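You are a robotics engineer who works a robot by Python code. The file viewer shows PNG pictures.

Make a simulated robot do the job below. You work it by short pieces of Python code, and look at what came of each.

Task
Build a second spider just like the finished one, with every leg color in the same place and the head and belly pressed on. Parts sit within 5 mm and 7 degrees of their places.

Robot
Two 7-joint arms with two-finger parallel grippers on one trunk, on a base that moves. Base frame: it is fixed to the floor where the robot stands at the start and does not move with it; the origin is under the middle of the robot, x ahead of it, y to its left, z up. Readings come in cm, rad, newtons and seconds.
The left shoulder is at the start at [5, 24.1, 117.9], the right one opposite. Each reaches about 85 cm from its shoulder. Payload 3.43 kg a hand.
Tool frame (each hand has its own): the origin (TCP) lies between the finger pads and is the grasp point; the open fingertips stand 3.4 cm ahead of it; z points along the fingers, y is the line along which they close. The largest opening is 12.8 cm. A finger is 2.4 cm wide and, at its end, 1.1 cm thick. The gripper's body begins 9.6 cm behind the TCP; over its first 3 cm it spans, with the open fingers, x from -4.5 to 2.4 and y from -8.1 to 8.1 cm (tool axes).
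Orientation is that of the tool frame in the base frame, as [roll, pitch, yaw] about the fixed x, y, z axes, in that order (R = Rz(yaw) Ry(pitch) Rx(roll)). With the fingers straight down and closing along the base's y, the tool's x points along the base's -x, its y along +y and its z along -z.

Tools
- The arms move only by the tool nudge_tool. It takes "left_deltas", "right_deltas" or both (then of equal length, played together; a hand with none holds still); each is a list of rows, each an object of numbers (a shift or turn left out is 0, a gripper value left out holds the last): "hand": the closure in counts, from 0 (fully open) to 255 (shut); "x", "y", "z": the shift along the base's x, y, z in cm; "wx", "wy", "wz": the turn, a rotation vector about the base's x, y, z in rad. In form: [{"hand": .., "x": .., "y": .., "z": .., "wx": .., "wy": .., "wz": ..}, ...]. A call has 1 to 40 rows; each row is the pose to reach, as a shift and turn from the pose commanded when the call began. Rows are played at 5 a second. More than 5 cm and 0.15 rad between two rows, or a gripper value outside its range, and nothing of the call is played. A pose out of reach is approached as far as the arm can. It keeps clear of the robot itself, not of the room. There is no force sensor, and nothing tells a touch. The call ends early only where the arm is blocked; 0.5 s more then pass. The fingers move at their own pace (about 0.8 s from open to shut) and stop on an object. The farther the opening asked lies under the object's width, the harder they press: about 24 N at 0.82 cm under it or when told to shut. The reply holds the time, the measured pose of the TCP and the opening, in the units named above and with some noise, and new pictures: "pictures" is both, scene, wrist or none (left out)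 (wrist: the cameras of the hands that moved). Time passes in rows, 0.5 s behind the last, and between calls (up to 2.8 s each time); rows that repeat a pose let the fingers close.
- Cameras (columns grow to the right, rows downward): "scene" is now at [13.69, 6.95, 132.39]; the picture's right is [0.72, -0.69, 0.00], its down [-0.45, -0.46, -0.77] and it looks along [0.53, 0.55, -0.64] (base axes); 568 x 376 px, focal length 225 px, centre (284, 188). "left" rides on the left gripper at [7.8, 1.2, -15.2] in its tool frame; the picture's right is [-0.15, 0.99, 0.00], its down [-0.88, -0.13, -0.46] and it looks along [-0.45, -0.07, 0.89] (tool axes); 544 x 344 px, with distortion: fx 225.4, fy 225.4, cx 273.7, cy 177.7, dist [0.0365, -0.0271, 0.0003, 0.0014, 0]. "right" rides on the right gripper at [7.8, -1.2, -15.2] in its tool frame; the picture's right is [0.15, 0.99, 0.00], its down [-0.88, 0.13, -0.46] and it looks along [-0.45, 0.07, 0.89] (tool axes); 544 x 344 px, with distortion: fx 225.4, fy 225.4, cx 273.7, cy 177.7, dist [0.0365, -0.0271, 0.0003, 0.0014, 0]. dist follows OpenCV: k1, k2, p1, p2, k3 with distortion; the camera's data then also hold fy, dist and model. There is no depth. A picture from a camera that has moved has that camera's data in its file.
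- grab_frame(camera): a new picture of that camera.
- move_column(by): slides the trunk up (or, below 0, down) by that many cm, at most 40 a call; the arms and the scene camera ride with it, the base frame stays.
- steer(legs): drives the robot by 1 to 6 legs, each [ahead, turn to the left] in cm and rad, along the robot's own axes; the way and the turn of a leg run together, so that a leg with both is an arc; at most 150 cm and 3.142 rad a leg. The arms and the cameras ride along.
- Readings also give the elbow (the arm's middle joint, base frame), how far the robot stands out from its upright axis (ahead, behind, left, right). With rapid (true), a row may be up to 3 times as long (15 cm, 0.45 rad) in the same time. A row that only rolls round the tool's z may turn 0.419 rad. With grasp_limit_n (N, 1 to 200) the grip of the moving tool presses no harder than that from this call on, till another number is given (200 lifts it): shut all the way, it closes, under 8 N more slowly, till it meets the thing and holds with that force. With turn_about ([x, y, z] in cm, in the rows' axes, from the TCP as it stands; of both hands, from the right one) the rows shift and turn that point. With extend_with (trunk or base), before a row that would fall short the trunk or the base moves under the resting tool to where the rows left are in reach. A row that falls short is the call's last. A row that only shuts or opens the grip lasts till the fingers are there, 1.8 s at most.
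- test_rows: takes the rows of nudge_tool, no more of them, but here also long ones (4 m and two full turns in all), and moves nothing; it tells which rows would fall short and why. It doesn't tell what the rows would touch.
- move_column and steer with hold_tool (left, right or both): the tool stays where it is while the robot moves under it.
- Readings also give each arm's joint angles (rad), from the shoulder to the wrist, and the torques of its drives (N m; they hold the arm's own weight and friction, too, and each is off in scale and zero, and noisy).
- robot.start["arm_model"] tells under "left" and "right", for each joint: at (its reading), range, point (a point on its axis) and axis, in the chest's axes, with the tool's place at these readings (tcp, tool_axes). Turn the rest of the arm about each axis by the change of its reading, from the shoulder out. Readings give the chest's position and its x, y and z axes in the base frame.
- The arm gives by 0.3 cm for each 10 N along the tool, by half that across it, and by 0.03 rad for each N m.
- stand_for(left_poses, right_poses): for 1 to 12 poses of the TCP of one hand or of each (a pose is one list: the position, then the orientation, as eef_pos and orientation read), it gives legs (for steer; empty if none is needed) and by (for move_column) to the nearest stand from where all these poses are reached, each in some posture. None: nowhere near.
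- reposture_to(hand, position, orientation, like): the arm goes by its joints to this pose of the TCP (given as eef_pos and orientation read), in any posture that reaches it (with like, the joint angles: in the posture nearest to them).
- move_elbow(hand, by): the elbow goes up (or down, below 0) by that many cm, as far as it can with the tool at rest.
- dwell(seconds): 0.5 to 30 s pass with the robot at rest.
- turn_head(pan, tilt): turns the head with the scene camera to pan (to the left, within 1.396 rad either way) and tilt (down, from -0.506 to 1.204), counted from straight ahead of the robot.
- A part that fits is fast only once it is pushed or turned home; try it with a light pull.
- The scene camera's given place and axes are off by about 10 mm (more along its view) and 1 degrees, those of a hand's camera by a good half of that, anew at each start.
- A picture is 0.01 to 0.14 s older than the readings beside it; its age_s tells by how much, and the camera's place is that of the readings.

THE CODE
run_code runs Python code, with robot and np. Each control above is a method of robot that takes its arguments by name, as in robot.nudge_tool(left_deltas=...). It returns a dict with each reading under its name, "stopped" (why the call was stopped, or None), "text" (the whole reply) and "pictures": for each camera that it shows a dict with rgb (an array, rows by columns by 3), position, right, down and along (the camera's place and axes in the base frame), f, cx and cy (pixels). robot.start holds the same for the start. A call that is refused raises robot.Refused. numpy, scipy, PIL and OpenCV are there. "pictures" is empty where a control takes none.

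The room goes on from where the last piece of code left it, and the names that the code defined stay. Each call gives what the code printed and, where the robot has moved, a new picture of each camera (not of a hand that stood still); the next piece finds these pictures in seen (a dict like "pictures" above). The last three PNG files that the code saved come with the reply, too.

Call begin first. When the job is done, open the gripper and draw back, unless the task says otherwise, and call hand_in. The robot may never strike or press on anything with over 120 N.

Request:
begin()

```text
The code runs in /workdir/runs/start0.
t: 0.0
left_eef_pos: [34.96, 40.7, 103.41]
left_orientation: [-3.141, 0.0, -3.141]
left_gripper_width: 12.81
left_joint angles: [-0.098, 1.864, 0.227, 2.035, 1.887, -1.548, 0.51]
left_joint torques: [6.13, 8.82, 5.35, -1.93, 0.06, -0.03, 0.03]
left_elbow: [7.7, 53.71, 126.86]
right_eef_pos: [36.69, 6.23, 110.42]
right_orientation: [3.142, 0.0, 3.141]
right_gripper_width: 12.8
right_joint angles: [1.929, 0.037, -1.443, 1.529, -1.215, 1.717, -1.6]
right_joint torques: [12.79, 3.53, 5.85, -2.57, -0.22, -0.18, -0.05]
right_elbow: [33.95, -23.14, 129.06]
trunk travel left (down, up): [-35.0, 5.1]
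robot x, y, heading: [-0.12, 0.34, 0.001]
stands out: [41.6, 28.0, 60.6, 29.6]
chest position: [-0.12, 0.04, 117.92]
chest axes: [[1.0, 0.0, 0.0], [0.0, 1.0, 0.0], [0.0, 0.0, 1.0]]
head pan, tilt: [0.805, 0.7]
at 0 s; pictures: scene, right, left
```

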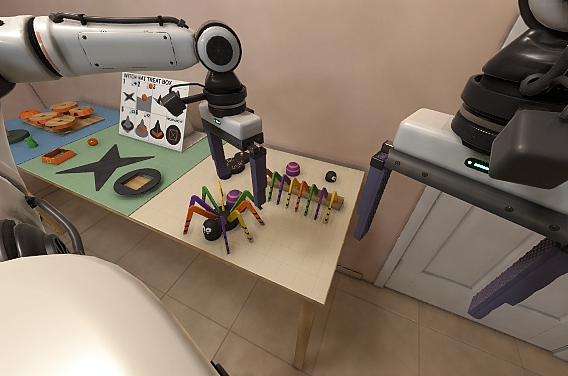

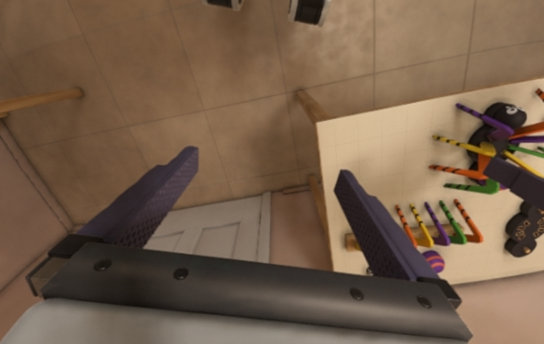

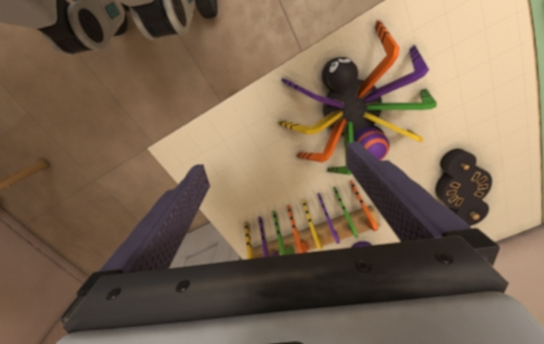

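```python
from PIL import Image
import cv2, os
print(robot.start.keys())
for k,v in robot.start['pictures'].items():
    print(k,{a:(b if a!='rgb' else b.shape) for a,b in v.items()})
print(robot.start['arm_model'])
def save(rgb,name,box=None,s=3):
    im=Image.fromarray(rgb)
    if box: im=im.crop(box)
    im=im.resize((int(im.width*s),int(im.height*s)),Image.BICUBIC)
    im.save(name)
P=robot.start['pictures']
save(P['scene']['rgb'],'a.png',(150,120,390,300),5)
save(P['left']['rgb'],'b.png',(220,0,544,280),4)
save(P['right']['rgb'],'c.png',(300,60,544,300),4)
```

```text
dict_keys(['stopped', 'text', 't', 'left_eef_pos', 'left_orientation', 'left_gripper_width', 'left_joint angles', 'left_joint torques', 'left_elbow', 'right_eef_pos', 'right_orientation', 'right_gripper_width', 'right_joint angles', 'right_joint torques', 'right_elbow', 'trunk travel left (down, up)', 'robot x, y, heading', 'stands out', 'chest position', 'chest axes', 'head pan, tilt', 'pictures', 'arm_model'])
scene {'position': array([ 13.69,   6.95, 132.39]), 'right': array([ 0.7205, -0.6934,  0.    ]), 'down': array([-0.4465, -0.4639, -0.7651]), 'along': array([ 0.5305,  0.5513, -0.6439]), 'f': 225.2, 'cx': 284.0, 'cy': 188.0, 'age_s': 0.128, 'rgb': (376, 568, 3)}
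right {'position': array([ 28.93,   5.14, 125.61]), 'right': array([-1.459e-01,  9.893e-01,  3.000e-04]), 'down': array([0.8807, 0.1298, 0.4556]), 'along': array([ 0.4506,  0.0667, -0.8902]), 'f': 225.4, 'cx': 273.7, 'cy': 177.7, 'fy': 225.4, 'dist': array([ 0.0365, -0.0271,  0.0003,  0.0014,  0.    ]), 'model': 'radial', 'age_s': 0.109, 'rgb': (344, 544, 3)}
left {'position': array([ 27.19,  41.79, 118.56]), 'right': array([1.484e-01, 9.889e-01, 7.000e-04]), 'down': array([ 0.8808, -0.1325,  0.4545]), 'along': array([ 0.4495, -0.0668, -0.8907]), 'f': 225.4, 'cx': 273.7, 'cy': 177.7, 'fy': 225.4, 'dist': array([ 0.0365, -0.0271,  0.0003,  0.0014,  0.    ]), 'model': 'radial', 'age_s': 0.124, 'rgb': (344, 544, 3)}
{'left': {'at': [-0.09791, 1.86471, 0.22619, 2.0354, 1.88688, -1.54741, 0.50876], 'range': [[-1.15192, 2.96706], [-0.40143, 2.56563], [-2.56563, 2.56563], [0.03491, 2.51327], [-2.86234, 2.86234], [-2.00713, 2.00713], [-3.00197, 3.00197]], 'point': [[5.0, 17.68, 0.0], [5.0, 24.12, 0.0], [5.26, 33.02, 2.68], [7.86, 53.65, 9.18], [17.18, 50.63, 9.57], [34.99, 40.7, 9.1], [34.99, 40.7, 3.6]], 'axis': [[0.0, -1.0, 0.0], [0.9952, 0.0, -0.0978], [-0.0283, -0.9571, -0.2884], [0.132, 0.2824, -0.9502], [-0.8731, 0.4869, 0.0234], [-0.4871, -0.8734, 0.0], [0.0, 0.0, 1.0]], 'slides': [False, False, False, False, False, False, False], 'tcp': [34.99, 40.7, -14.5], 'tool_axes': [[-1.0, 0.0, 0.0], [0.0, 1.0, 0.0], [0.0, 0.0, -1.0]]}, 'right': {'at': [1.92929, 0.03595, -1.44426, 1.52821, -1.21492, 1.71671, -1.60012], 'range': [[-1.15192, 2.96706], [-0.40143, 2.56563], [-2.56563, 2.56563], [0.03491, 2.51327], [-2.86234, 2.86234], [-2.00713, 2.00713], [-3.00197, 3.00197]], 'point': [[5.0, -17.67, 0.0], [5.0, -24.11, 0.0], [13.7, -24.45, 3.26], [33.99, -23.25, 11.13], [36.14, -13.91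, 13.22], [36.73, 6.26, 16.19], [36.73, 6.26, 10.69]], 'axis': [[0.0, -1.0, 0.0], [0.3508, 0.0, -0.9364], [0.9358, -0.036, 0.3506], [-0.3523, -0.1261, 0.9274], [0.029, 0.9889, 0.1455], [-0.9996, 0.0293, 0.0], [0.0, 0.0001, -1.0]], 'slides': [False, False, False, False, False, False, False], 'tcp': [36.73, 6.27, -7.41], 'tool_axes': [[-1.0, 0.0, 0.0], [0.0, 1.0, 0.0001], [0.0, 0.0001, -1.0]]}}
at 0 s; pictures: a.png, b.png, c.png
```

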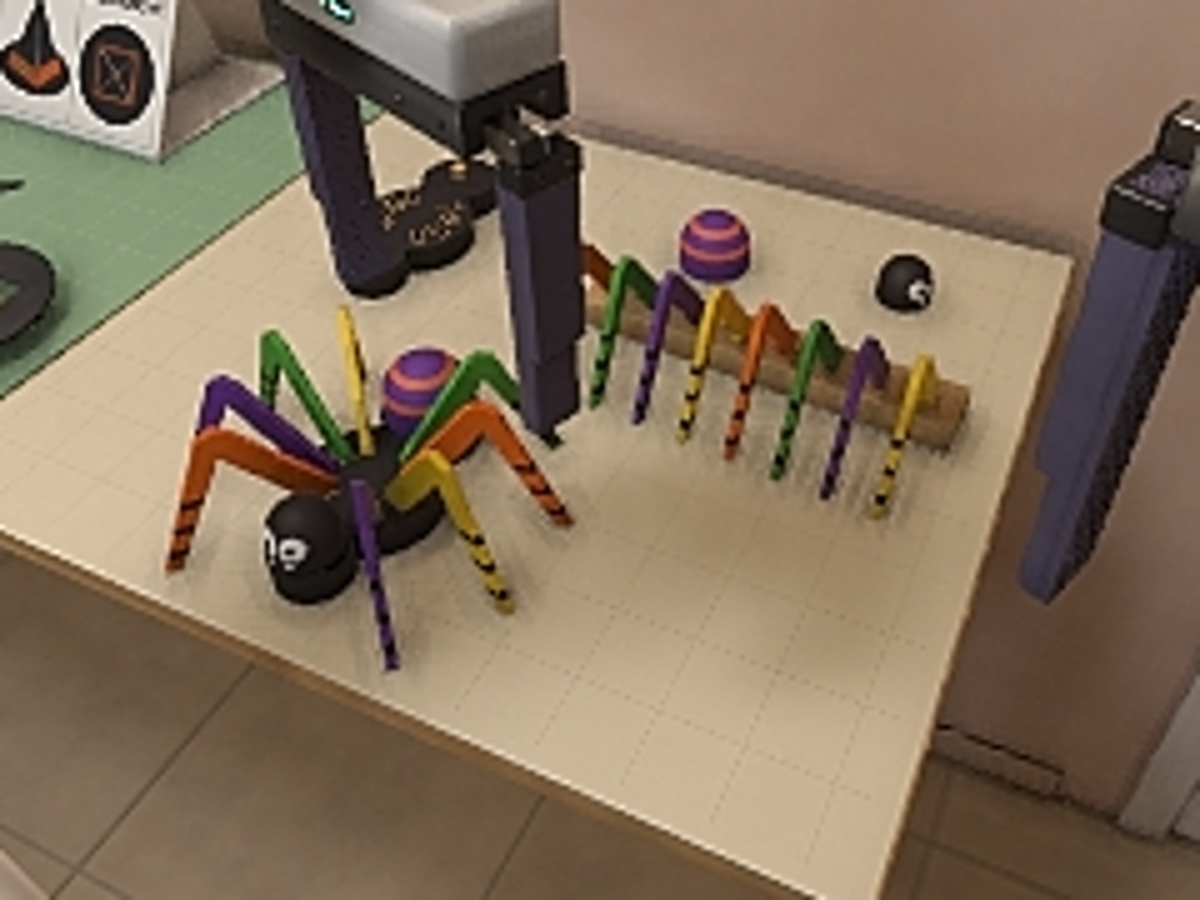

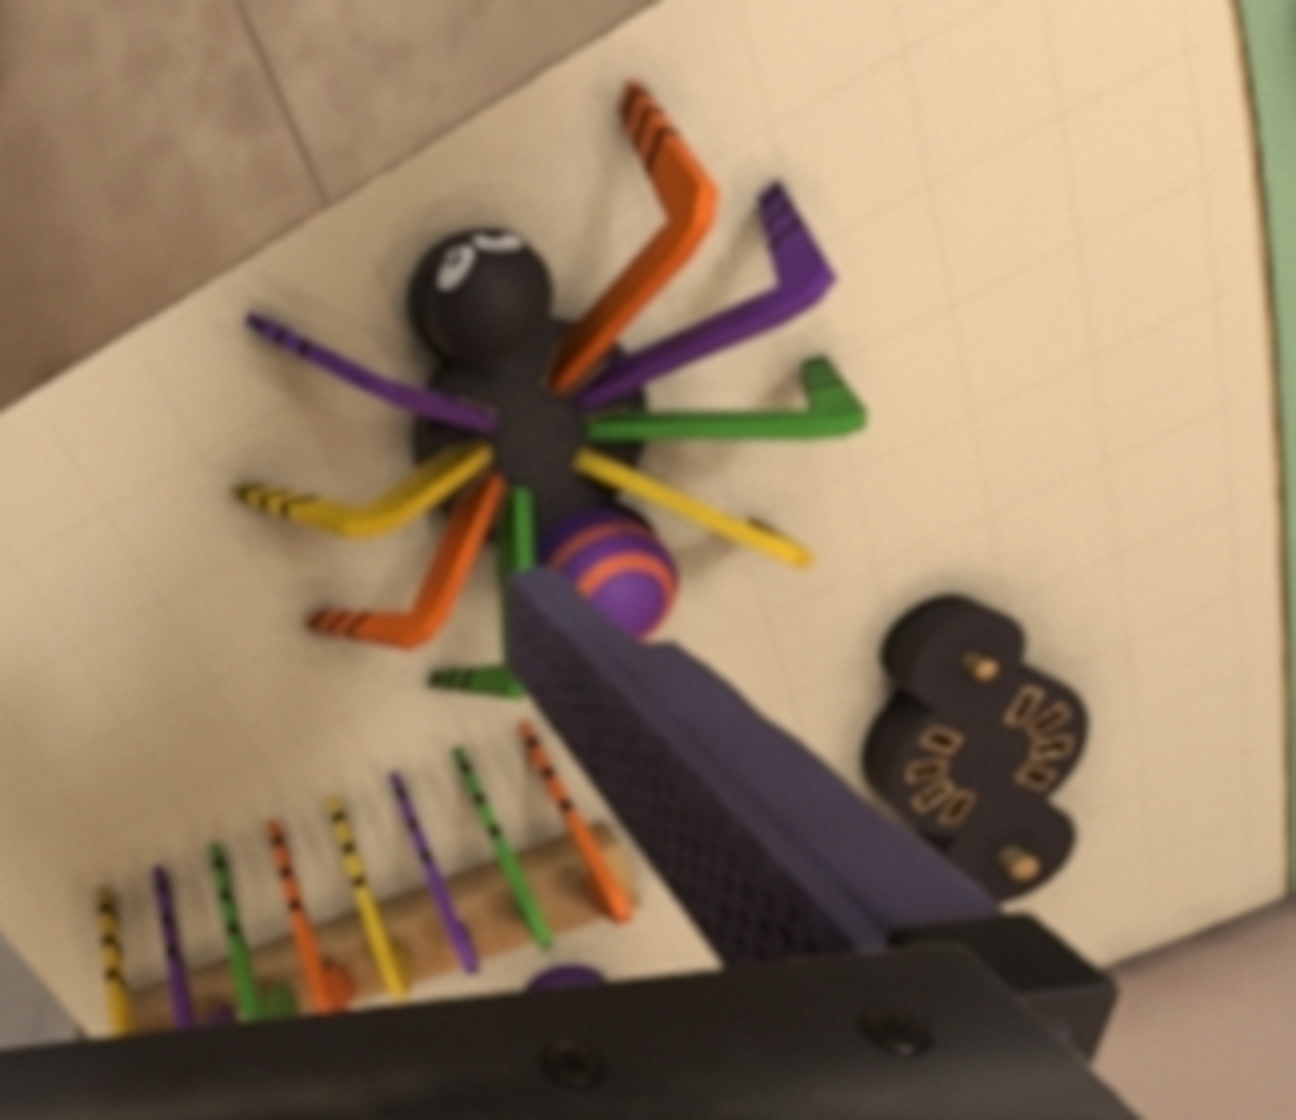

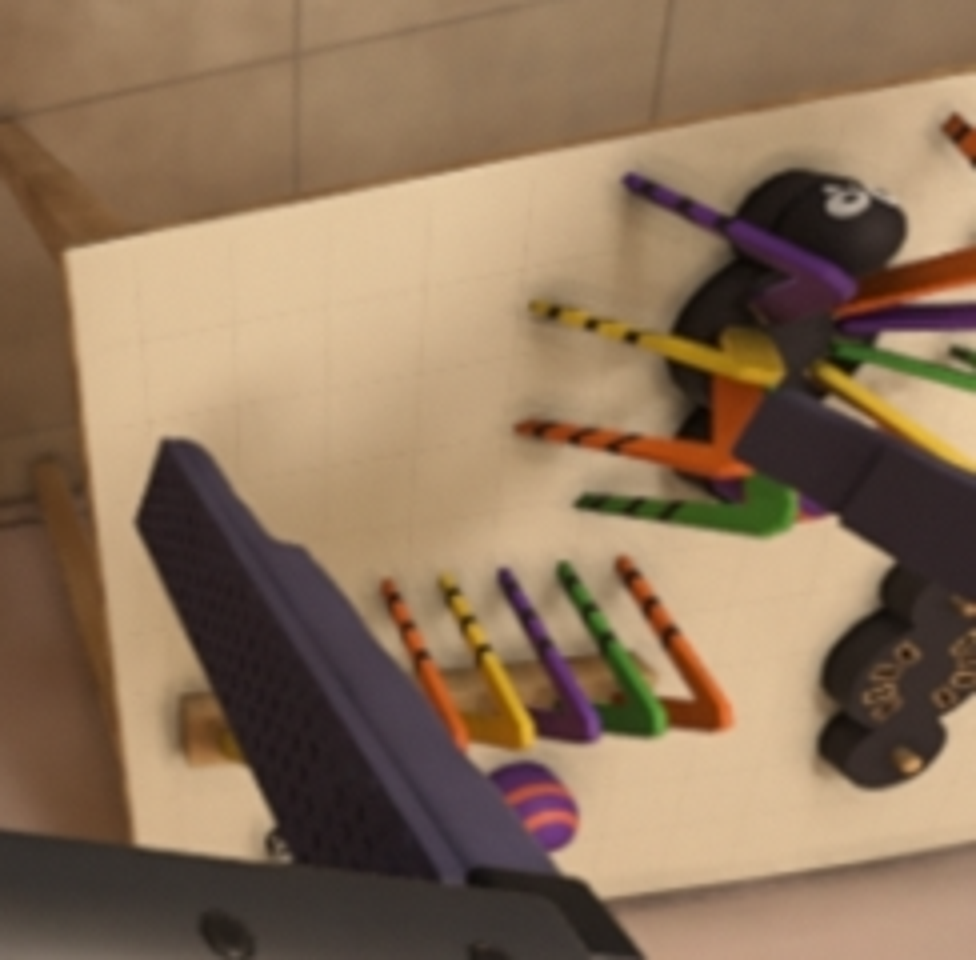

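```python
from scipy.spatial.transform import Rotation as Rot
from scipy.optimize import least_squares
np.set_printoptions(precision=3,suppress=True,linewidth=160)
def KD(c):
    K=np.array([[c['f'],0,c['cx']],[0,c.get('fy',c['f']),c['cy']],[0,0,1.]])
    D=np.array(c.get('dist',np.zeros(5)),float)
    return K,D
def camR(c):
    M=np.array([c['right'],c['down'],c['along']],float).T
    u,s,vt=np.linalg.svd(M); return u@vt
def ray(c,uv):
    K,D=KD(c)
    p=cv2.undistortPoints(np.array([[uv]],float),K,D)[0,0]
    d=camR(c)@np.array([p[0],p[1],1.]); return np.array(c['position'],float),d/np.linalg.norm(d)
def proj(c,X):
    K,D=KD(c); X=np.atleast_2d(np.array(X,float))
    Y=(X-c['position'])@camR(c)
    p,_=cv2.projectPoints(Y,np.zeros(3),np.zeros(3),K,D)
    return p[:,0]
def onz(c,uv,z):
    o,d=ray(c,uv); return o+d*(z-o[2])/d[2]
def tri(obs):
    A=np.zeros((3,3));b=np.zeros(3)
    for c,uv in obs:
        o,d=ray(c,uv);M=np.eye(3)-np.outer(d,d);A+=M;b+=M@o
    X=np.linalg.solve(A,b)
    return X,[np.round(proj(c,X)[0]-uv,1).tolist() for c,uv in obs]
S,L,R_=P['scene'],P['left'],P['right']
print('corner',tri([(S,(324,303)),(R_,(316.5,122.5)),(L,(149,149))]))
print('purple foot',tri([(S,(228.4,253.5)),(R_,(456.5,104.5)),(L,(282,79.5))]))
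print('yellow foot',tri([(S,(251.5,242)),(R_,(433,136.5)),(L,(279,123))]))
print('orange foot',tri([(S,(264,224.5)),(R_,(429,167)),(L,(297,155.5))]))
print('peg far',tri([(S,(242,154)),(R_,(527,250.5)),(L,(476,216))]))
z=76
for n,uv in dict(c1=(324,303),c2=(365,172),belly=(293,170),head=(331,177),rackend=(341,204),body=(234,165),c3=(227,143),e=(150,226)).items():
    print(n,onz(S,uv,z))
```

```text
corner (array([38.031, 16.383, 77.183]), [[6.2, -1.7], [3.4, -4.2], [1.7, -2.1]])
purple foot (array([29.72 , 43.421, 77.305]), [[7.3, -2.0], [5.3, -8.1], [3.5, -2.3]])
yellow foot (array([36.775, 41.887, 77.406]), [[7.0, -1.7], [5.4, -6.8], [2.9, -2.0]])
orange foot (array([43.724, 44.457, 77.342]), [[6.4, -1.2], [5.4, -6.1], [2.7, -1.0]])
peg far (array([62.236, 80.654, 79.451]), [[5.9, -0.4], [5.0, -5.8], [5.6, -0.4]])
c1 [37.154 17.372 76.   ]
c2 [92.258 38.978 76.   ]
belly [71.268 61.204 76.   ]
head [79.023 46.857 76.   ]
rackend [68.7   34.636 76.   ]
body [55.17  81.968 76.   ]
c3 [ 63.922 101.068  76.   ]
e [15.62  71.557 76.   ]
at 0 s; pictures: none, as the robot has not moved
```

```python
r=robot.turn_head(pan=0.0,tilt=1.2); save(r['pictures']['scene']['rgb'],'a.png',None,2)
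r=robot.turn_head(pan=0.9,tilt=1.2); save(r['pictures']['scene']['rgb'],'b.png',None,2)
r=robot.turn_head(pan=-0.8,tilt=0.7); save(r['pictures']['scene']['rgb'],'c.png',None,2)
r=robot.turn_head(pan=0.8,tilt=0.7)
print(r['text'])
import math
for yaw in [math.pi+0.37,0.37]:
    print(robot.stand_for(left_poses=[[56,77,86,math.pi,0,yaw],[60,55,86,math.pi,0,yaw],[66,37,86,math.pi,0,yaw],[79,47,79,math.pi,0,yaw]]))
```

```text
t: 7.3
left_eef_pos: [34.96, 40.7, 103.41]
left_orientation: [-3.141, 0.0, -3.141]
left_gripper_width: 12.81
left_joint angles: [-0.098, 1.864, 0.227, 2.035, 1.887, -1.548, 0.51]
left_joint torques: [6.02, 8.49, 5.55, -1.81, 0.09, 0.0, 0.06]
left_elbow: [7.88, 53.48, 127.22]
right_eef_pos: [36.69, 6.22, 110.42]
right_orientation: [3.142, 0.0, 3.141]
right_gripper_width: 12.8
right_joint angles: [1.929, 0.037, -1.443, 1.529, -1.215, 1.717, -1.6]
right_joint torques: [12.78, 3.47, 5.95, -2.42, -0.24, -0.16, -0.06]
right_elbow: [33.95, -23.14, 129.06]
trunk travel left (down, up): [-35.0, 5.1]
robot x, y, heading: [-0.12, 0.34, 0.001]
stands out: [41.6, 28.0, 60.6, 29.6]
chest position: [-0.12, 0.04, 117.93]
chest axes: [[1.0, 0.0, 0.0], [0.0, 1.0, 0.0], [0.0, 0.0, 1.0]]
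head pan, tilt: [0.798, 0.7]
{'stopped': None, 'text': 'legs: [[0.0, 1.326], [30.92, 0.0], [0.0, -2.374]]\nby: -10.0', 'legs': [[0.0, 1.326], [30.92, 0.0], [0.0, -2.374]], 'by': -10.0, 'pictures': {}}
{'stopped': None, 'text': 'legs: [[0.0, 1.326], [30.92, 0.0], [0.0, -2.374]]\nby: -10.0', 'legs': [[0.0, 1.326], [30.92, 0.0], [0.0, -2.374]], 'by': -10.0, 'pictures': {}}
at 7 s; pictures: scene, a.png, b.png, c.png
```

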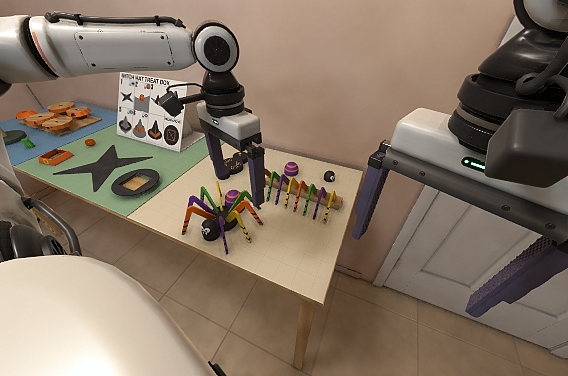

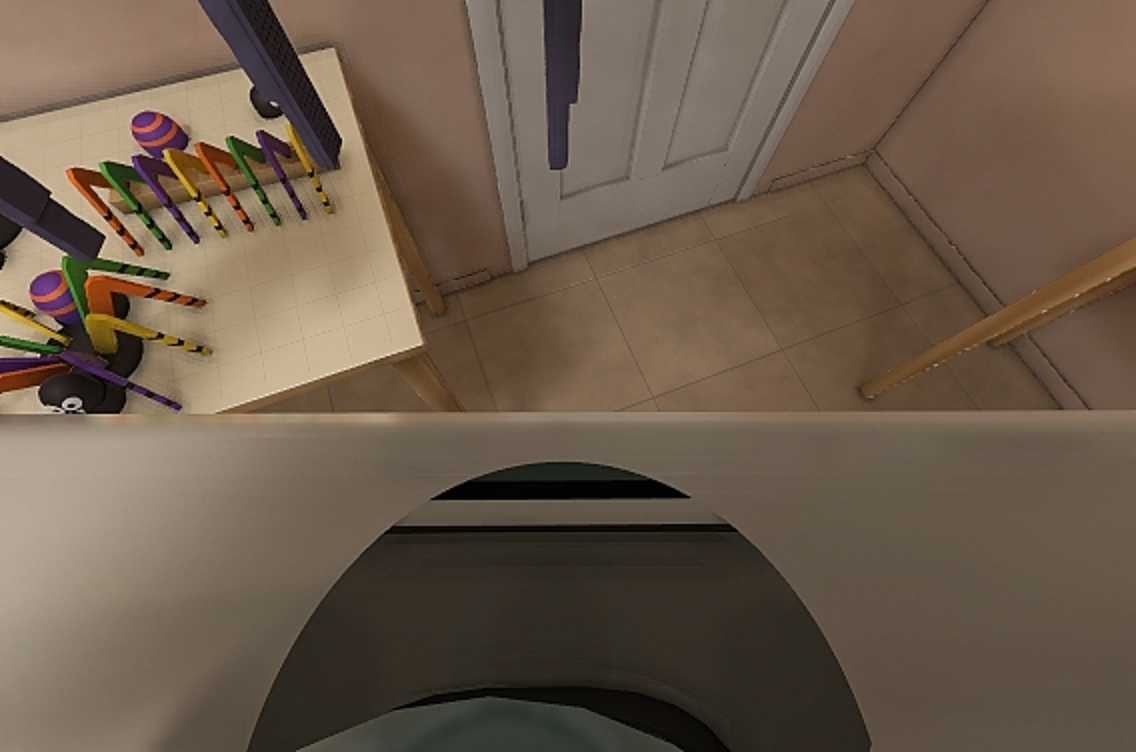

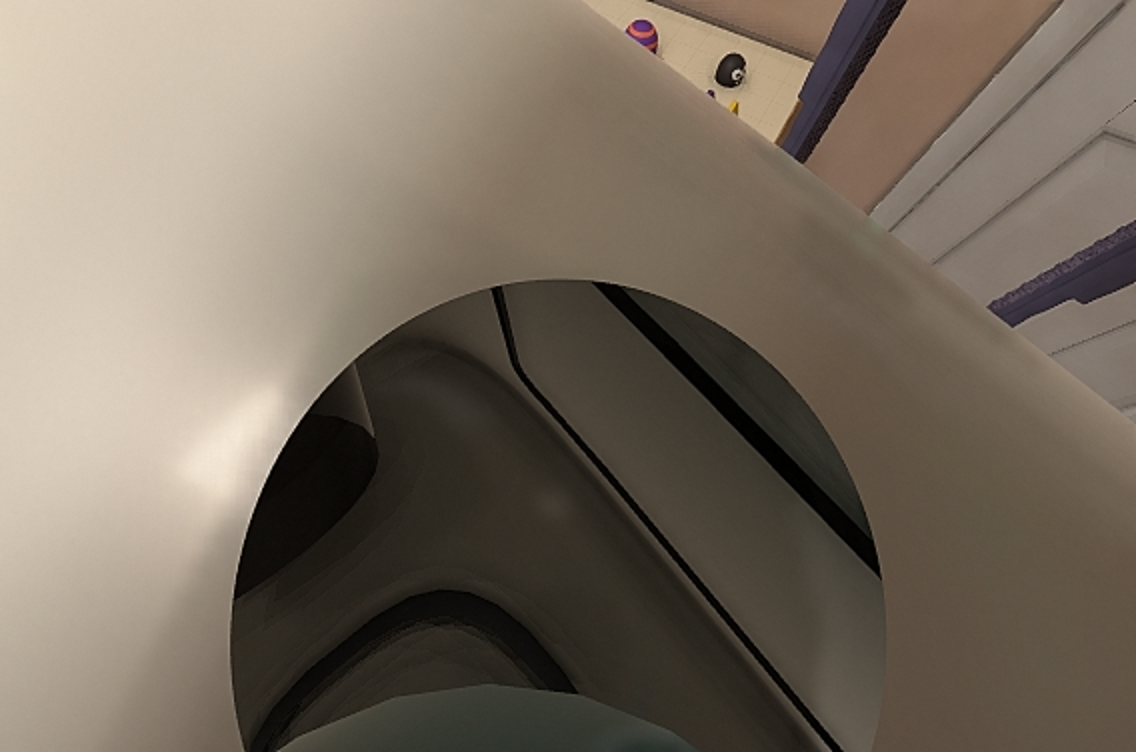

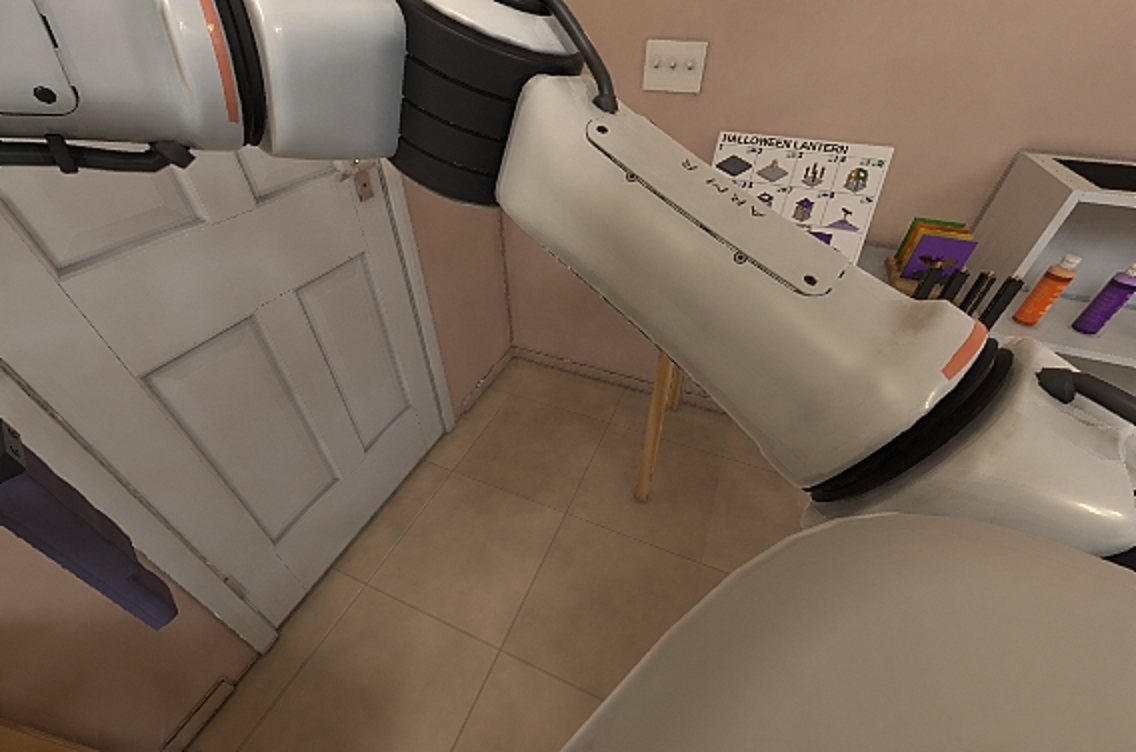

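```python
ST={'r':r}
LOG=[]
def upd(r):
    if 'left_eef_pos' in r: ST['r']=r
    if r.get('stopped'): print('STOPPED:',r['stopped'])
    return r
def pose(h,r=None):
    r=r or ST['r']
    return np.array(r[h+'_eef_pos'],float),Rot.from_euler('xyz',r[h+'_orientation'])
def down(yaw,tilt=0.):
    # yaw: direction in which the camera looks (tool -x); tilt>0 : fingers swing toward that direction
    return Rot.from_euler('z',yaw)*Rot.from_euler('y',-tilt)*Rot.from_matrix(np.diag([-1.,1,-1]))
def rows_for(dp,w,step=3.0,wstep=0.12,hand=None,hold=0,nmin=1):
    dp=np.array(dp,float);w=np.array(w,float)
    n=max(nmin,int(np.ceil(np.linalg.norm(dp)/step)),int(np.ceil(np.linalg.norm(w)/wstep)))
    rows=[]
    for i in list(range(1,n+1))+[n]*hold:
        a=i/n
        d=dict(zip(['x','y','z','wx','wy','wz'],[float(v) for v in np.r_[dp*a,w*a]]))
        if hand is not None: d['hand']=hand
        rows.append(d)
    return rows
def rel(h,dp=(0,0,0),w=(0,0,0),step=3.0,wstep=0.12,hand=None,hold=0,**kw):
    dp=np.array(dp,float);w=np.array(w,float)
    n=max(1,int(np.ceil(np.linalg.norm(dp)/step)),int(np.ceil(np.linalg.norm(w)/wstep)))
    k=int(np.ceil(n/36))
    for j in range(k):
        r=upd(robot.nudge_tool(**{h+'_deltas':rows_for(dp/k,w/k,step,wstep,hand,hold if j==k-1 else 0)},**kw))
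        if r['stopped']: break
    return r
def show(h,r=None):
    r=r or ST['r']
    print(h,np.array(r[h+'_eef_pos']),np.array(r[h+'_orientation']),'w',r[h+'_gripper_width'],'q',np.array(r[h+'_joint angles']),'elb',r[h+'_elbow'])
print(robot.test_rows(right_deltas=rows_for([0,0,0],[0,0,-3.0]))['text'])
print(robot.test_rows(right_deltas=rows_for([0,0,0],[0,0,3.0]))['text'])
```

```text
every row is in reach
right hand would fall short: row 13, 14, 15, 16, 17, 18, 19, 20, 21, 22, 23, 24, 25 (row 13: joint 6, 7 at its end (1 is at the shoulder); short by 0.0 cm and 0.087 rad; another posture of the arm reaches the last pose; with extend_with the robot looks for a place from which the rows are in reach)
at 7 s; pictures: scene
```

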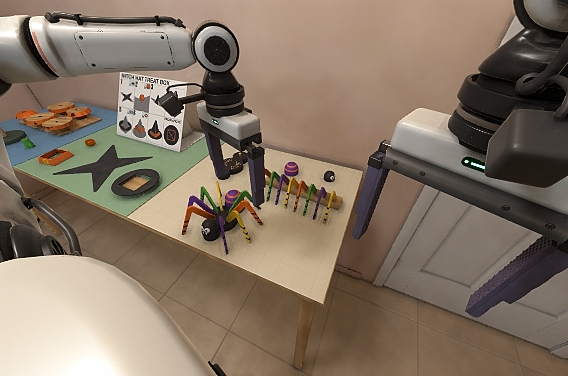

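```python
r=rel('right',(3,-10,0),(0,0,-3.0)); show('right')
c1=robot.grab_frame(camera='right')['pictures']['right']
r=rel('right',(0,0,0),(0,0.4,0)); show('right')
c2=robot.grab_frame(camera='right')['pictures']['right']
save(c1['rgb'],'a.png',None,2);save(c2['rgb'],'b.png',None,2)
print({k:v for k,v in c2.items() if k!='rgb'})
```

```text
right [ 39.79  -3.84 110.37] [-3.139  0.     0.138] w 12.8 q [ 2.238  0.316 -1.854  1.698 -0.948  1.459  1.117] elb [28.86, -31.86, 136.02]
right [ 39.62  -3.83 110.31] [-3.08   0.396  0.157] w 12.8 q [ 2.059  0.216 -1.84   1.332 -0.721  1.744  0.927] elb [32.2, -29.2, 131.92]
{'position': array([ 52.42,  -1.52, 121.41]), 'right': array([ 0.263, -0.958, -0.115]), 'down': array([-0.607, -0.257,  0.752]), 'along': array([-0.75 , -0.128, -0.649]), 'f': 225.4, 'cx': 273.7, 'cy': 177.7, 'fy': 225.4, 'dist': array([ 0.036, -0.027,  0.   ,  0.001,  0.   ]), 'model': 'radial', 'age_s': 0.114}
at 14 s; pictures: scene, right, a.png, b.png
```

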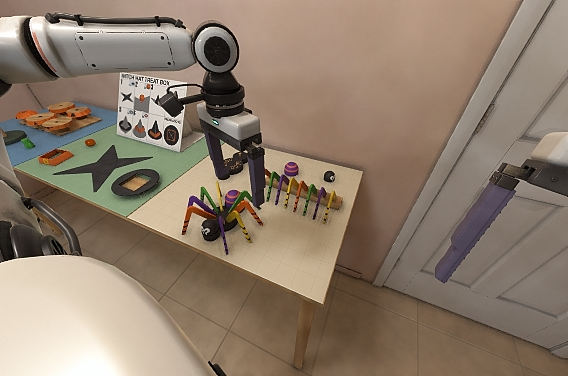

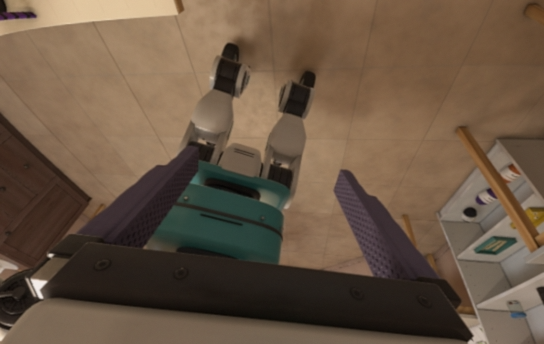

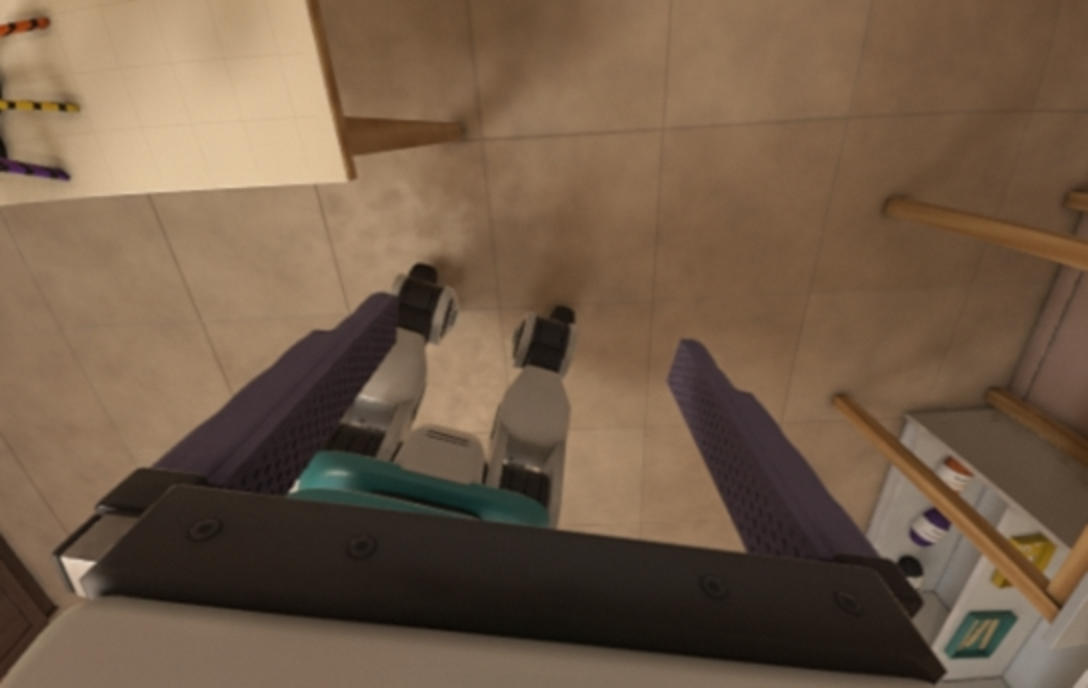

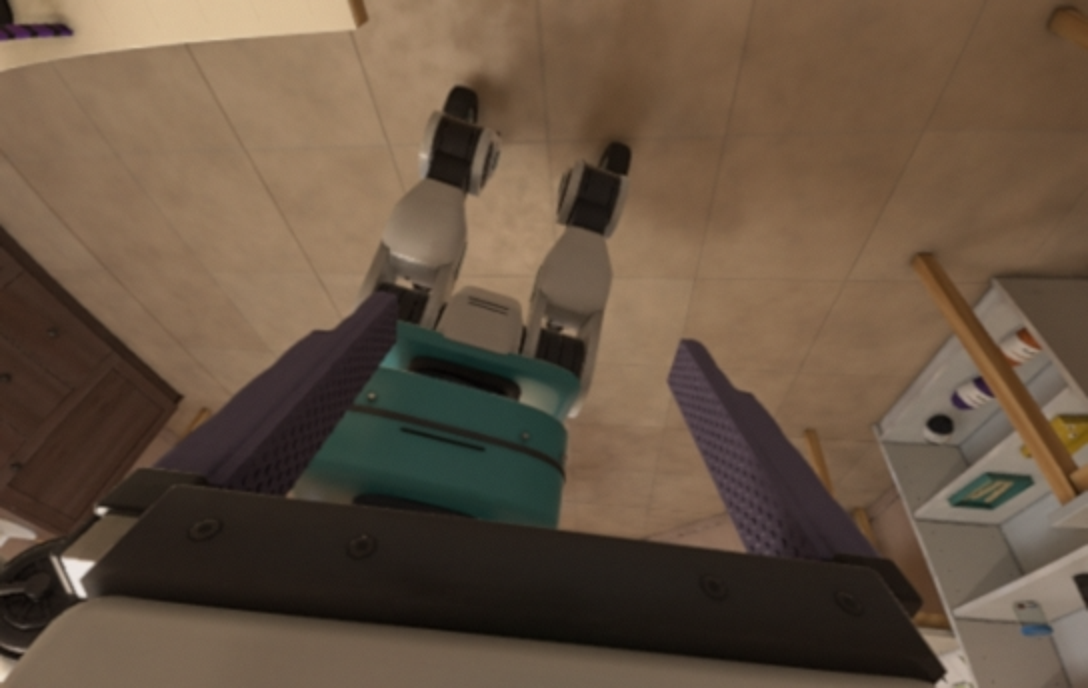

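```python
r=rel('right',(0,-8,-12),(0,0.35,0)); show('right')
c3=robot.grab_frame(camera='right')['pictures']['right']
save(c3['rgb'],'a.png',None,2)
print(r['stands out'])
```

```text
right [ 39.51 -11.65  98.26] [-3.008  0.741  0.194] w 12.8 q [ 1.754  0.312 -1.977  1.216 -0.728  1.833  0.688] elb [34.84, -31.78, 122.53]
[61.6, 28.0, 60.6, 39.2]
at 15 s; pictures: scene, right, a.png
```

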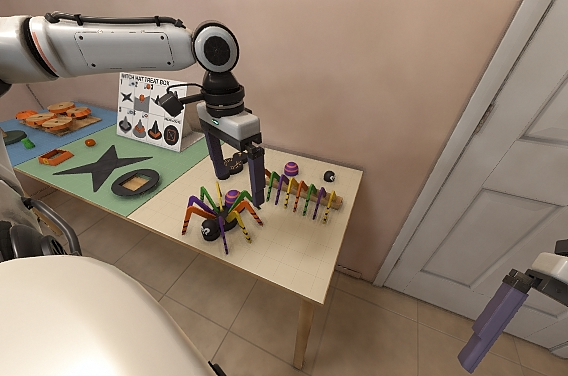

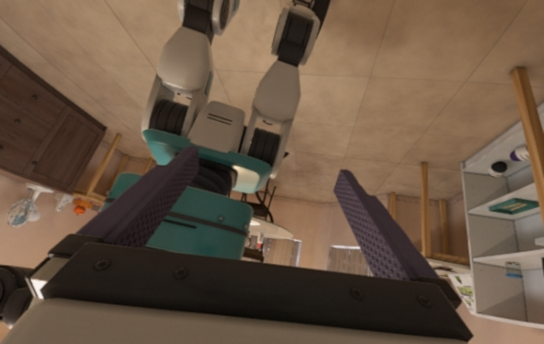

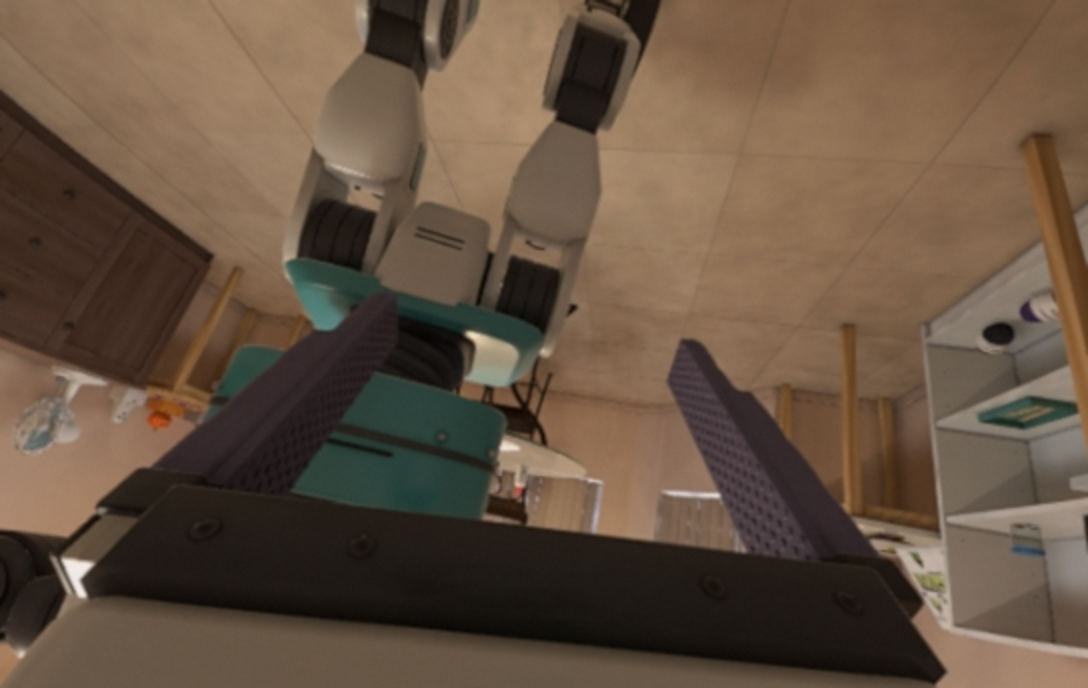

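```python
h=lambda a,b:(a/2,b/2)
print('slot',tri([(c1,h(449,433)),(c2,h(488,303)),(c3,h(441,235))]))
print('screw',tri([(c2,h(524,436)),(c3,h(441,437))]))
print('teal corner',tri([(c2,h(578,380)),(c3,h(541,335))]))
print('teal corner L',tri([(c1,h(322,453)),(c3,h(287,264))]))
print('knee R',tri([(c1,h(545,372)),(c2,h(588,231)),(c3,h(578,126))]))
def onx(c,uv,x):
    o,d=ray(c,uv); return o+d*(x-o[0])/d[0]
for x in (12,5,0):
    print(x,onx(c3,h(553,350),x),onx(c3,h(285,255),x),onx(c3,h(600,190),x))
```

```text
slot (array([ 4.684,  0.48 , 72.76 ]), [[1.4, 1.7], [-0.0, -1.1], [-1.7, -0.6]])
screw (array([12.78 , -7.189, 98.315]), [[0.2, 0.1], [-0.2, -0.1]])
teal corner (array([  2.66 , -15.146,  81.478]), [[0.6, 0.4], [-0.6, -0.5]])
teal corner L (array([ 5.983, 14.471, 82.761]), [[0.0, 0.0], [-0.0, -0.0]])
knee R (array([  6.377, -13.243,  50.051]), [[0.8, 0.5], [-0.1, -0.2], [-0.9, -0.6]])
12 [ 12.    -15.857  86.866] [12.    12.1   84.501] [ 12.    -17.467  64.963]
5 [  5.    -16.905  84.069] [ 5.    15.548 81.324] [  5.    -18.774  58.644]
0 [  0.    -17.654  82.071] [ 0.    18.011 79.054] [  0.    -19.708  54.13 ]
at 15 s; pictures: none, as the robot has not moved
```

```python
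def goto(h,p,Rt,step=3.0,wstep=0.12,turn=None,**kw):
    p0,R0=pose(h)
    w=(Rt*R0.inv()).as_rotvec()
    return rel(h,np.array(p)-p0,w,step,wstep,**kw)
goto('right',(38,-12,110),down(-3.0)); 
r=rel('right',(-4,-8,0),(0,0,3.0)); show('right')
print('corner',tri([(R_,(316.5,122.5)),(L,(149,149)),(c1,h(351,179))]))
print('purple foot',tri([(R_,(456.5,104.5)),(L,(282,79.5)),(c1,h(68,176))]))
print('yellow foot',tri([(R_,(433,136.5)),(L,(279,123)),(c1,h(77,107))]))
for z in (75,76,77):
    a=onz(L,(149,149),z);b=onz(L,(385,0),z);print(z,a,b,np.arctan2(*(b-a)[1::-1])-np.pi/2, onz(c1,h(351,179),z),onz(c1,h(0,206),z))
AM=robot.start['arm_model']
def fk(h,q,full=False):
    m=AM[h];Rm=np.eye(3);t=np.zeros(3);pts=[]
    for i in range(7):
        a=np.array(m['axis'][i]);a=a/np.linalg.norm(a);p=np.array(m['point'][i])
        pts.append(Rm@p+t)
        Ri=Rot.from_rotvec(a*(q[i]-m['at'][i])).as_matrix()
        t=t+Rm@(p-Ri@p);Rm=Rm@Ri
    T=Rm@np.array(m['tcp'])+t;A=Rm@np.array(m['tool_axes']).T
    return (T,A,np.array(pts)) if full else (T,A)
print(fk('right',r['right_joint angles']),r['chest position'])
for q4 in (0.035,0.2,0.4,0.6,0.8,1.0):
    q=list(AM['left']['at']);q[3]=q4
    T,A,pts=fk('left',q,True);print(q4,np.linalg.norm(pts[5]-pts[1]))
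```

```text
right [ 34.06 -20.11 110.25] [ 3.136 -0.004 -3.139] w 12.8 q [ 1.995  0.911 -1.475  2.108 -1.114  1.792 -1.881] elb [23.51, -47.61, 126.3]
corner (array([38.02 , 15.868, 78.079]), [[1.8, -3.6], [-3.3, -0.2], [-0.6, -5.4]])
purple foot (array([30.3  , 42.475, 78.453]), [[3.6, -5.0], [-1.5, 3.0], [-0.6, -3.3]])
yellow foot (array([37.144, 40.964, 78.306]), [[3.1, -4.6], [-1.8, 2.0], [-1.0, -4.4]])
75 [38.97 14.53 75.  ] [21.436 59.907 75.   ] 0.36873674162889003 [36.392 16.793 75.   ] [22.989 54.16  75.   ]
76 [38.7   15.156 76.   ] [21.568 59.491 76.   ] 0.36873674162889003 [36.605 16.431 76.   ] [23.467 53.06  76.   ]
77 [38.429 15.781 77.   ] [21.7   59.076 77.   ] 0.36873674162889003 [36.819 16.068 77.   ] [23.945 51.959 77.   ]
(array([ 34.163, -20.134,  -7.384]), array([[-1.   , -0.002, -0.002],
       [-0.002,  1.   ,  0.005],
       [ 0.002,  0.005, -1.   ]])) [-0.04, 0.03, 117.7]
0.035 61.04769240204032
0.2 61.08215576400996
0.4 60.56721193613001
0.6 59.447266840441046
0.8 57.733520243420216
1.0 55.44311159499803
at 23 s; pictures: scene, right
```

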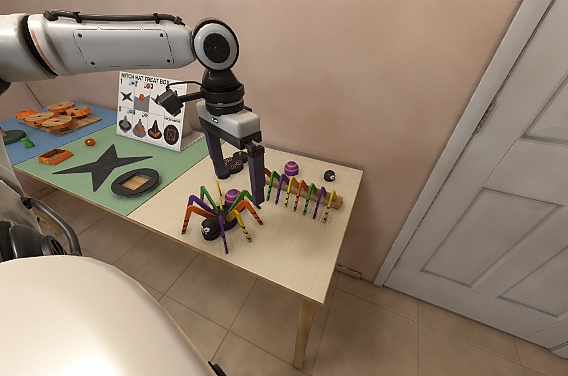

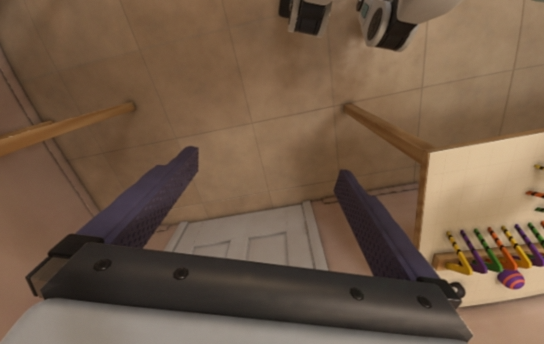

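```python
r=rel('left',(0,-4,6)); show('left')
r=upd(robot.steer(legs=[[0,1.345],[29.8,0]])); print(r['text'])
```

```text
left [ 35.27  36.68 109.14] [ 3.14   0.    -3.141] w 12.81 q [-0.141  2.051  0.387  2.014  2.093 -1.557  0.569] elb [9.21, 51.54, 132.24]
t: 29.3
left_eef_pos: [-26.65, 70.19, 109.0]
left_orientation: [-3.141, -0.004, -1.721]
left_gripper_width: 12.81
left_joint angles: [-0.143, 2.051, 0.387, 2.012, 2.093, -1.557, 0.565]
left_joint torques: [6.38, 7.71, 5.24, -3.05, 0.1, -0.05, 0.03]
left_elbow: [-44.94, 45.97, 132.2]
right_eef_pos: [29.52, 60.53, 110.17]
right_orientation: [3.137, -0.004, -1.721]
right_gripper_width: 12.8
right_joint angles: [1.993, 0.911, -1.475, 2.103, -1.114, 1.794, -1.881]
right_joint torques: [10.22, -0.57, 5.33, -2.9, -0.15, -0.13, -0.07]
right_elbow: [54.91, 45.76, 125.94]
trunk travel left (down, up): [-34.7, 5.4]
robot x, y, heading: [4.25, 29.15, 1.42]
stands out: [40.2, 28.0, 58.6, 53.5]
chest position: [4.26, 29.7, 117.57]
chest axes: [[0.1495, 0.9888, -0.0021], [-0.9888, 0.1495, -0.0001], [0.0002, 0.0021, 1.0]]
head pan, tilt: [0.798, 0.7]
at 29 s; pictures: scene, right, left
```

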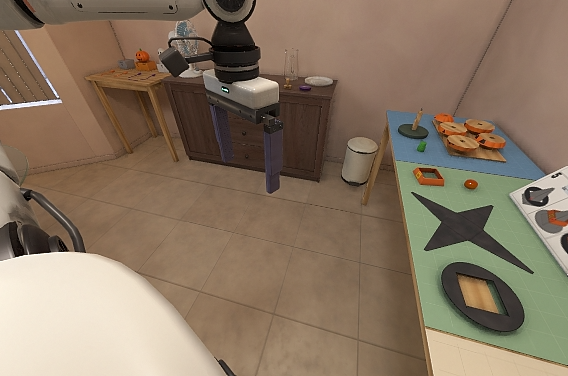

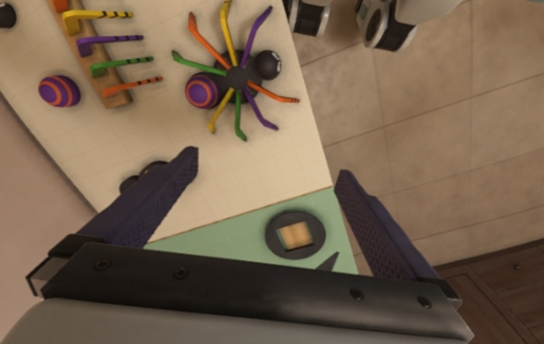

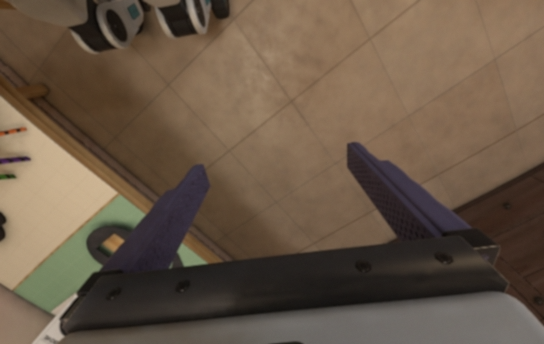

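```python
TH=0.369
def vu(p): return np.array([p[0]*np.cos(TH)+p[1]*np.sin(TH),-p[0]*np.sin(TH)+p[1]*np.cos(TH)])
def xy(v,u,z=None):
    p=[v*np.cos(TH)-u*np.sin(TH),v*np.sin(TH)+u*np.cos(TH)]
    return np.array(p if z is None else p+[z])
r=upd(robot.steer(legs=[[0,-1.05]])); print(r['robot x, y, heading'],vu(r['robot x, y, heading']))
v=vu(r['robot x, y, heading'])[0]
r=upd(robot.steer(legs=[[17-v,0],[0,-0.45-r['robot x, y, heading'][2]]])); print(r['text'],vu(r['robot x, y, heading']))
```

```text
[4.38, 29.56, 0.318] [14.747 25.99 ]
t: 35.7
left_eef_pos: [54.03, 47.85, 109.12]
left_orientation: [-3.141, -0.001, 2.692]
left_gripper_width: 12.81
left_joint angles: [-0.14, 2.049, 0.386, 2.016, 2.093, -1.557, 0.569]
left_joint torques: [5.78, 7.71, 5.34, -3.28, 0.07, 0.03, 0.09]
left_elbow: [36.88, 72.69, 132.35]
right_eef_pos: [28.4, -2.84, 110.31]
right_orientation: [3.135, -0.005, 2.69]
right_gripper_width: 12.8
right_joint angles: [1.991, 0.911, -1.473, 2.105, -1.115, 1.794, -1.88]
right_joint torques: [10.04, -0.81, 5.11, -3.02, -0.21, -0.16, -0.05]
right_elbow: [7.02, -22.81, 126.18]
trunk travel left (down, up): [-34.7, 5.4]
robot x, y, heading: [6.33, 30.66, -0.451]
stands out: [39.8, 28.0, 58.6, 53.5]
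chest position: [6.37, 30.35, 117.55]
chest axes: [[0.9, -0.4358, -0.0001], [0.4358, 0.9, 0.0002], [0.0, -0.0002, 1.0]]
head pan, tilt: [0.798, 0.7] [16.962 26.313]
at 36 s; pictures: scene, right, left
```

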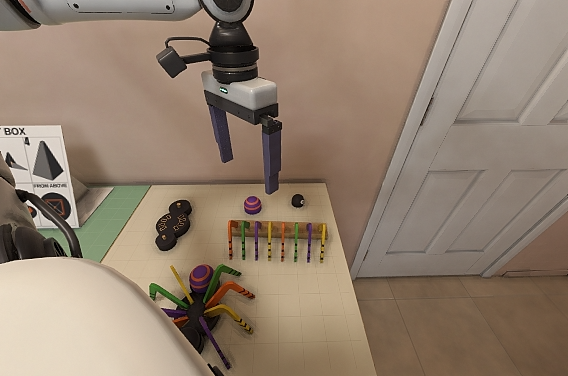

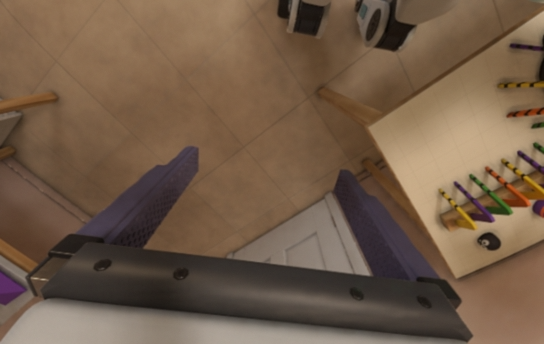

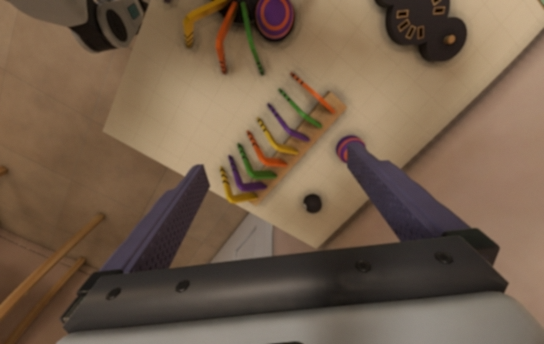

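```python
import pickle
FR=[]
def snap(tag='',h='left'):
    r=robot.grab_frame(camera=h)
    c=dict(r['pictures'][h]); 
    if h+'_eef_pos' in r: ST['r']=r
    r=ST['r']
    c['h']=h;c['tag']=tag
    if h!='scene':
        c['p'],Rr=pose(h,r);c['R']=Rr.as_matrix();c['w']=r[h+'_gripper_width']
    FR.append(c); c['i']=len(FR)-1
    return c
r=robot.grab_frame(camera='left');print(r.keys(),r['text'])
for i in range(6):
    r=upd(robot.dwell(seconds=0.5)); print(r['left_eef_pos'],r['left_orientation'],r['chest position'],r['left_joint torques'])
c=snap(); print({k:v for k,v in c.items() if k!='rgb'})
print((c['position']-c['p'])@c['R'], c['R'].T@camR(c))
```

```text
dict_keys(['stopped', 'text', 'taken', 'pictures']) taken
[54.04, 47.85, 109.11] [-3.141, -0.001, 2.692] [6.37, 30.37, 117.55] [6.14, 7.46, 5.09, -2.77, 0.06, 0.04, 0.08]
[54.04, 47.85, 109.11] [-3.141, -0.001, 2.69] [6.37, 30.37, 117.55] [6.5, 7.43, 4.87, -2.76, 0.04, -0.02, 0.1]
[54.04, 47.85, 109.12] [-3.141, -0.001, 2.69] [6.37, 30.37, 117.55] [6.25, 7.02, 4.95, -2.86, 0.1, 0.0, 0.06]
[54.04, 47.85, 109.11] [-3.141, -0.001, 2.69] [6.37, 30.37, 117.55] [5.95, 7.38, 4.89, -2.86, 0.11, 0.03, 0.06]
[54.04, 47.85, 109.11] [-3.141, -0.001, 2.692] [6.37, 30.37, 117.55] [6.38, 7.18, 5.09, -3.07, 0.07, -0.01, 0.07]
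[54.04, 47.85, 109.11] [-3.141, -0.001, 2.69] [6.37, 30.37, 117.55] [6.31, 7.09, 4.99, -2.8, 0.07, 0.0, 0.09]
{'position': array([ 47.6 ,  52.31, 124.45]), 'right': array([ 0.564,  0.826, -0.001]), 'down': array([ 0.735, -0.501,  0.456]), 'along': array([ 0.376, -0.258, -0.89 ]), 'f': 225.4, 'cx': 273.7, 'cy': 177.7, 'fy': 225.4, 'dist': array([ 0.036, -0.027,  0.   ,  0.001,  0.   ]), 'model': 'radial', 'age_s': 0.102, 'h': 'left', 'tag': '', 'p': array([ 54.04,  47.85, 109.11]), 'R': array([[-0.9  ,  0.436, -0.001],
       [ 0.436,  0.9  , -0.   ],
       [ 0.001, -0.001, -1.   ]]), 'w': 12.81, 'i': 0}
[  7.756   1.193 -15.333] [[-0.147 -0.88  -0.452]
 [ 0.989 -0.13  -0.067]
 [ 0.    -0.457  0.889]]
at 39 s; pictures: scene
```

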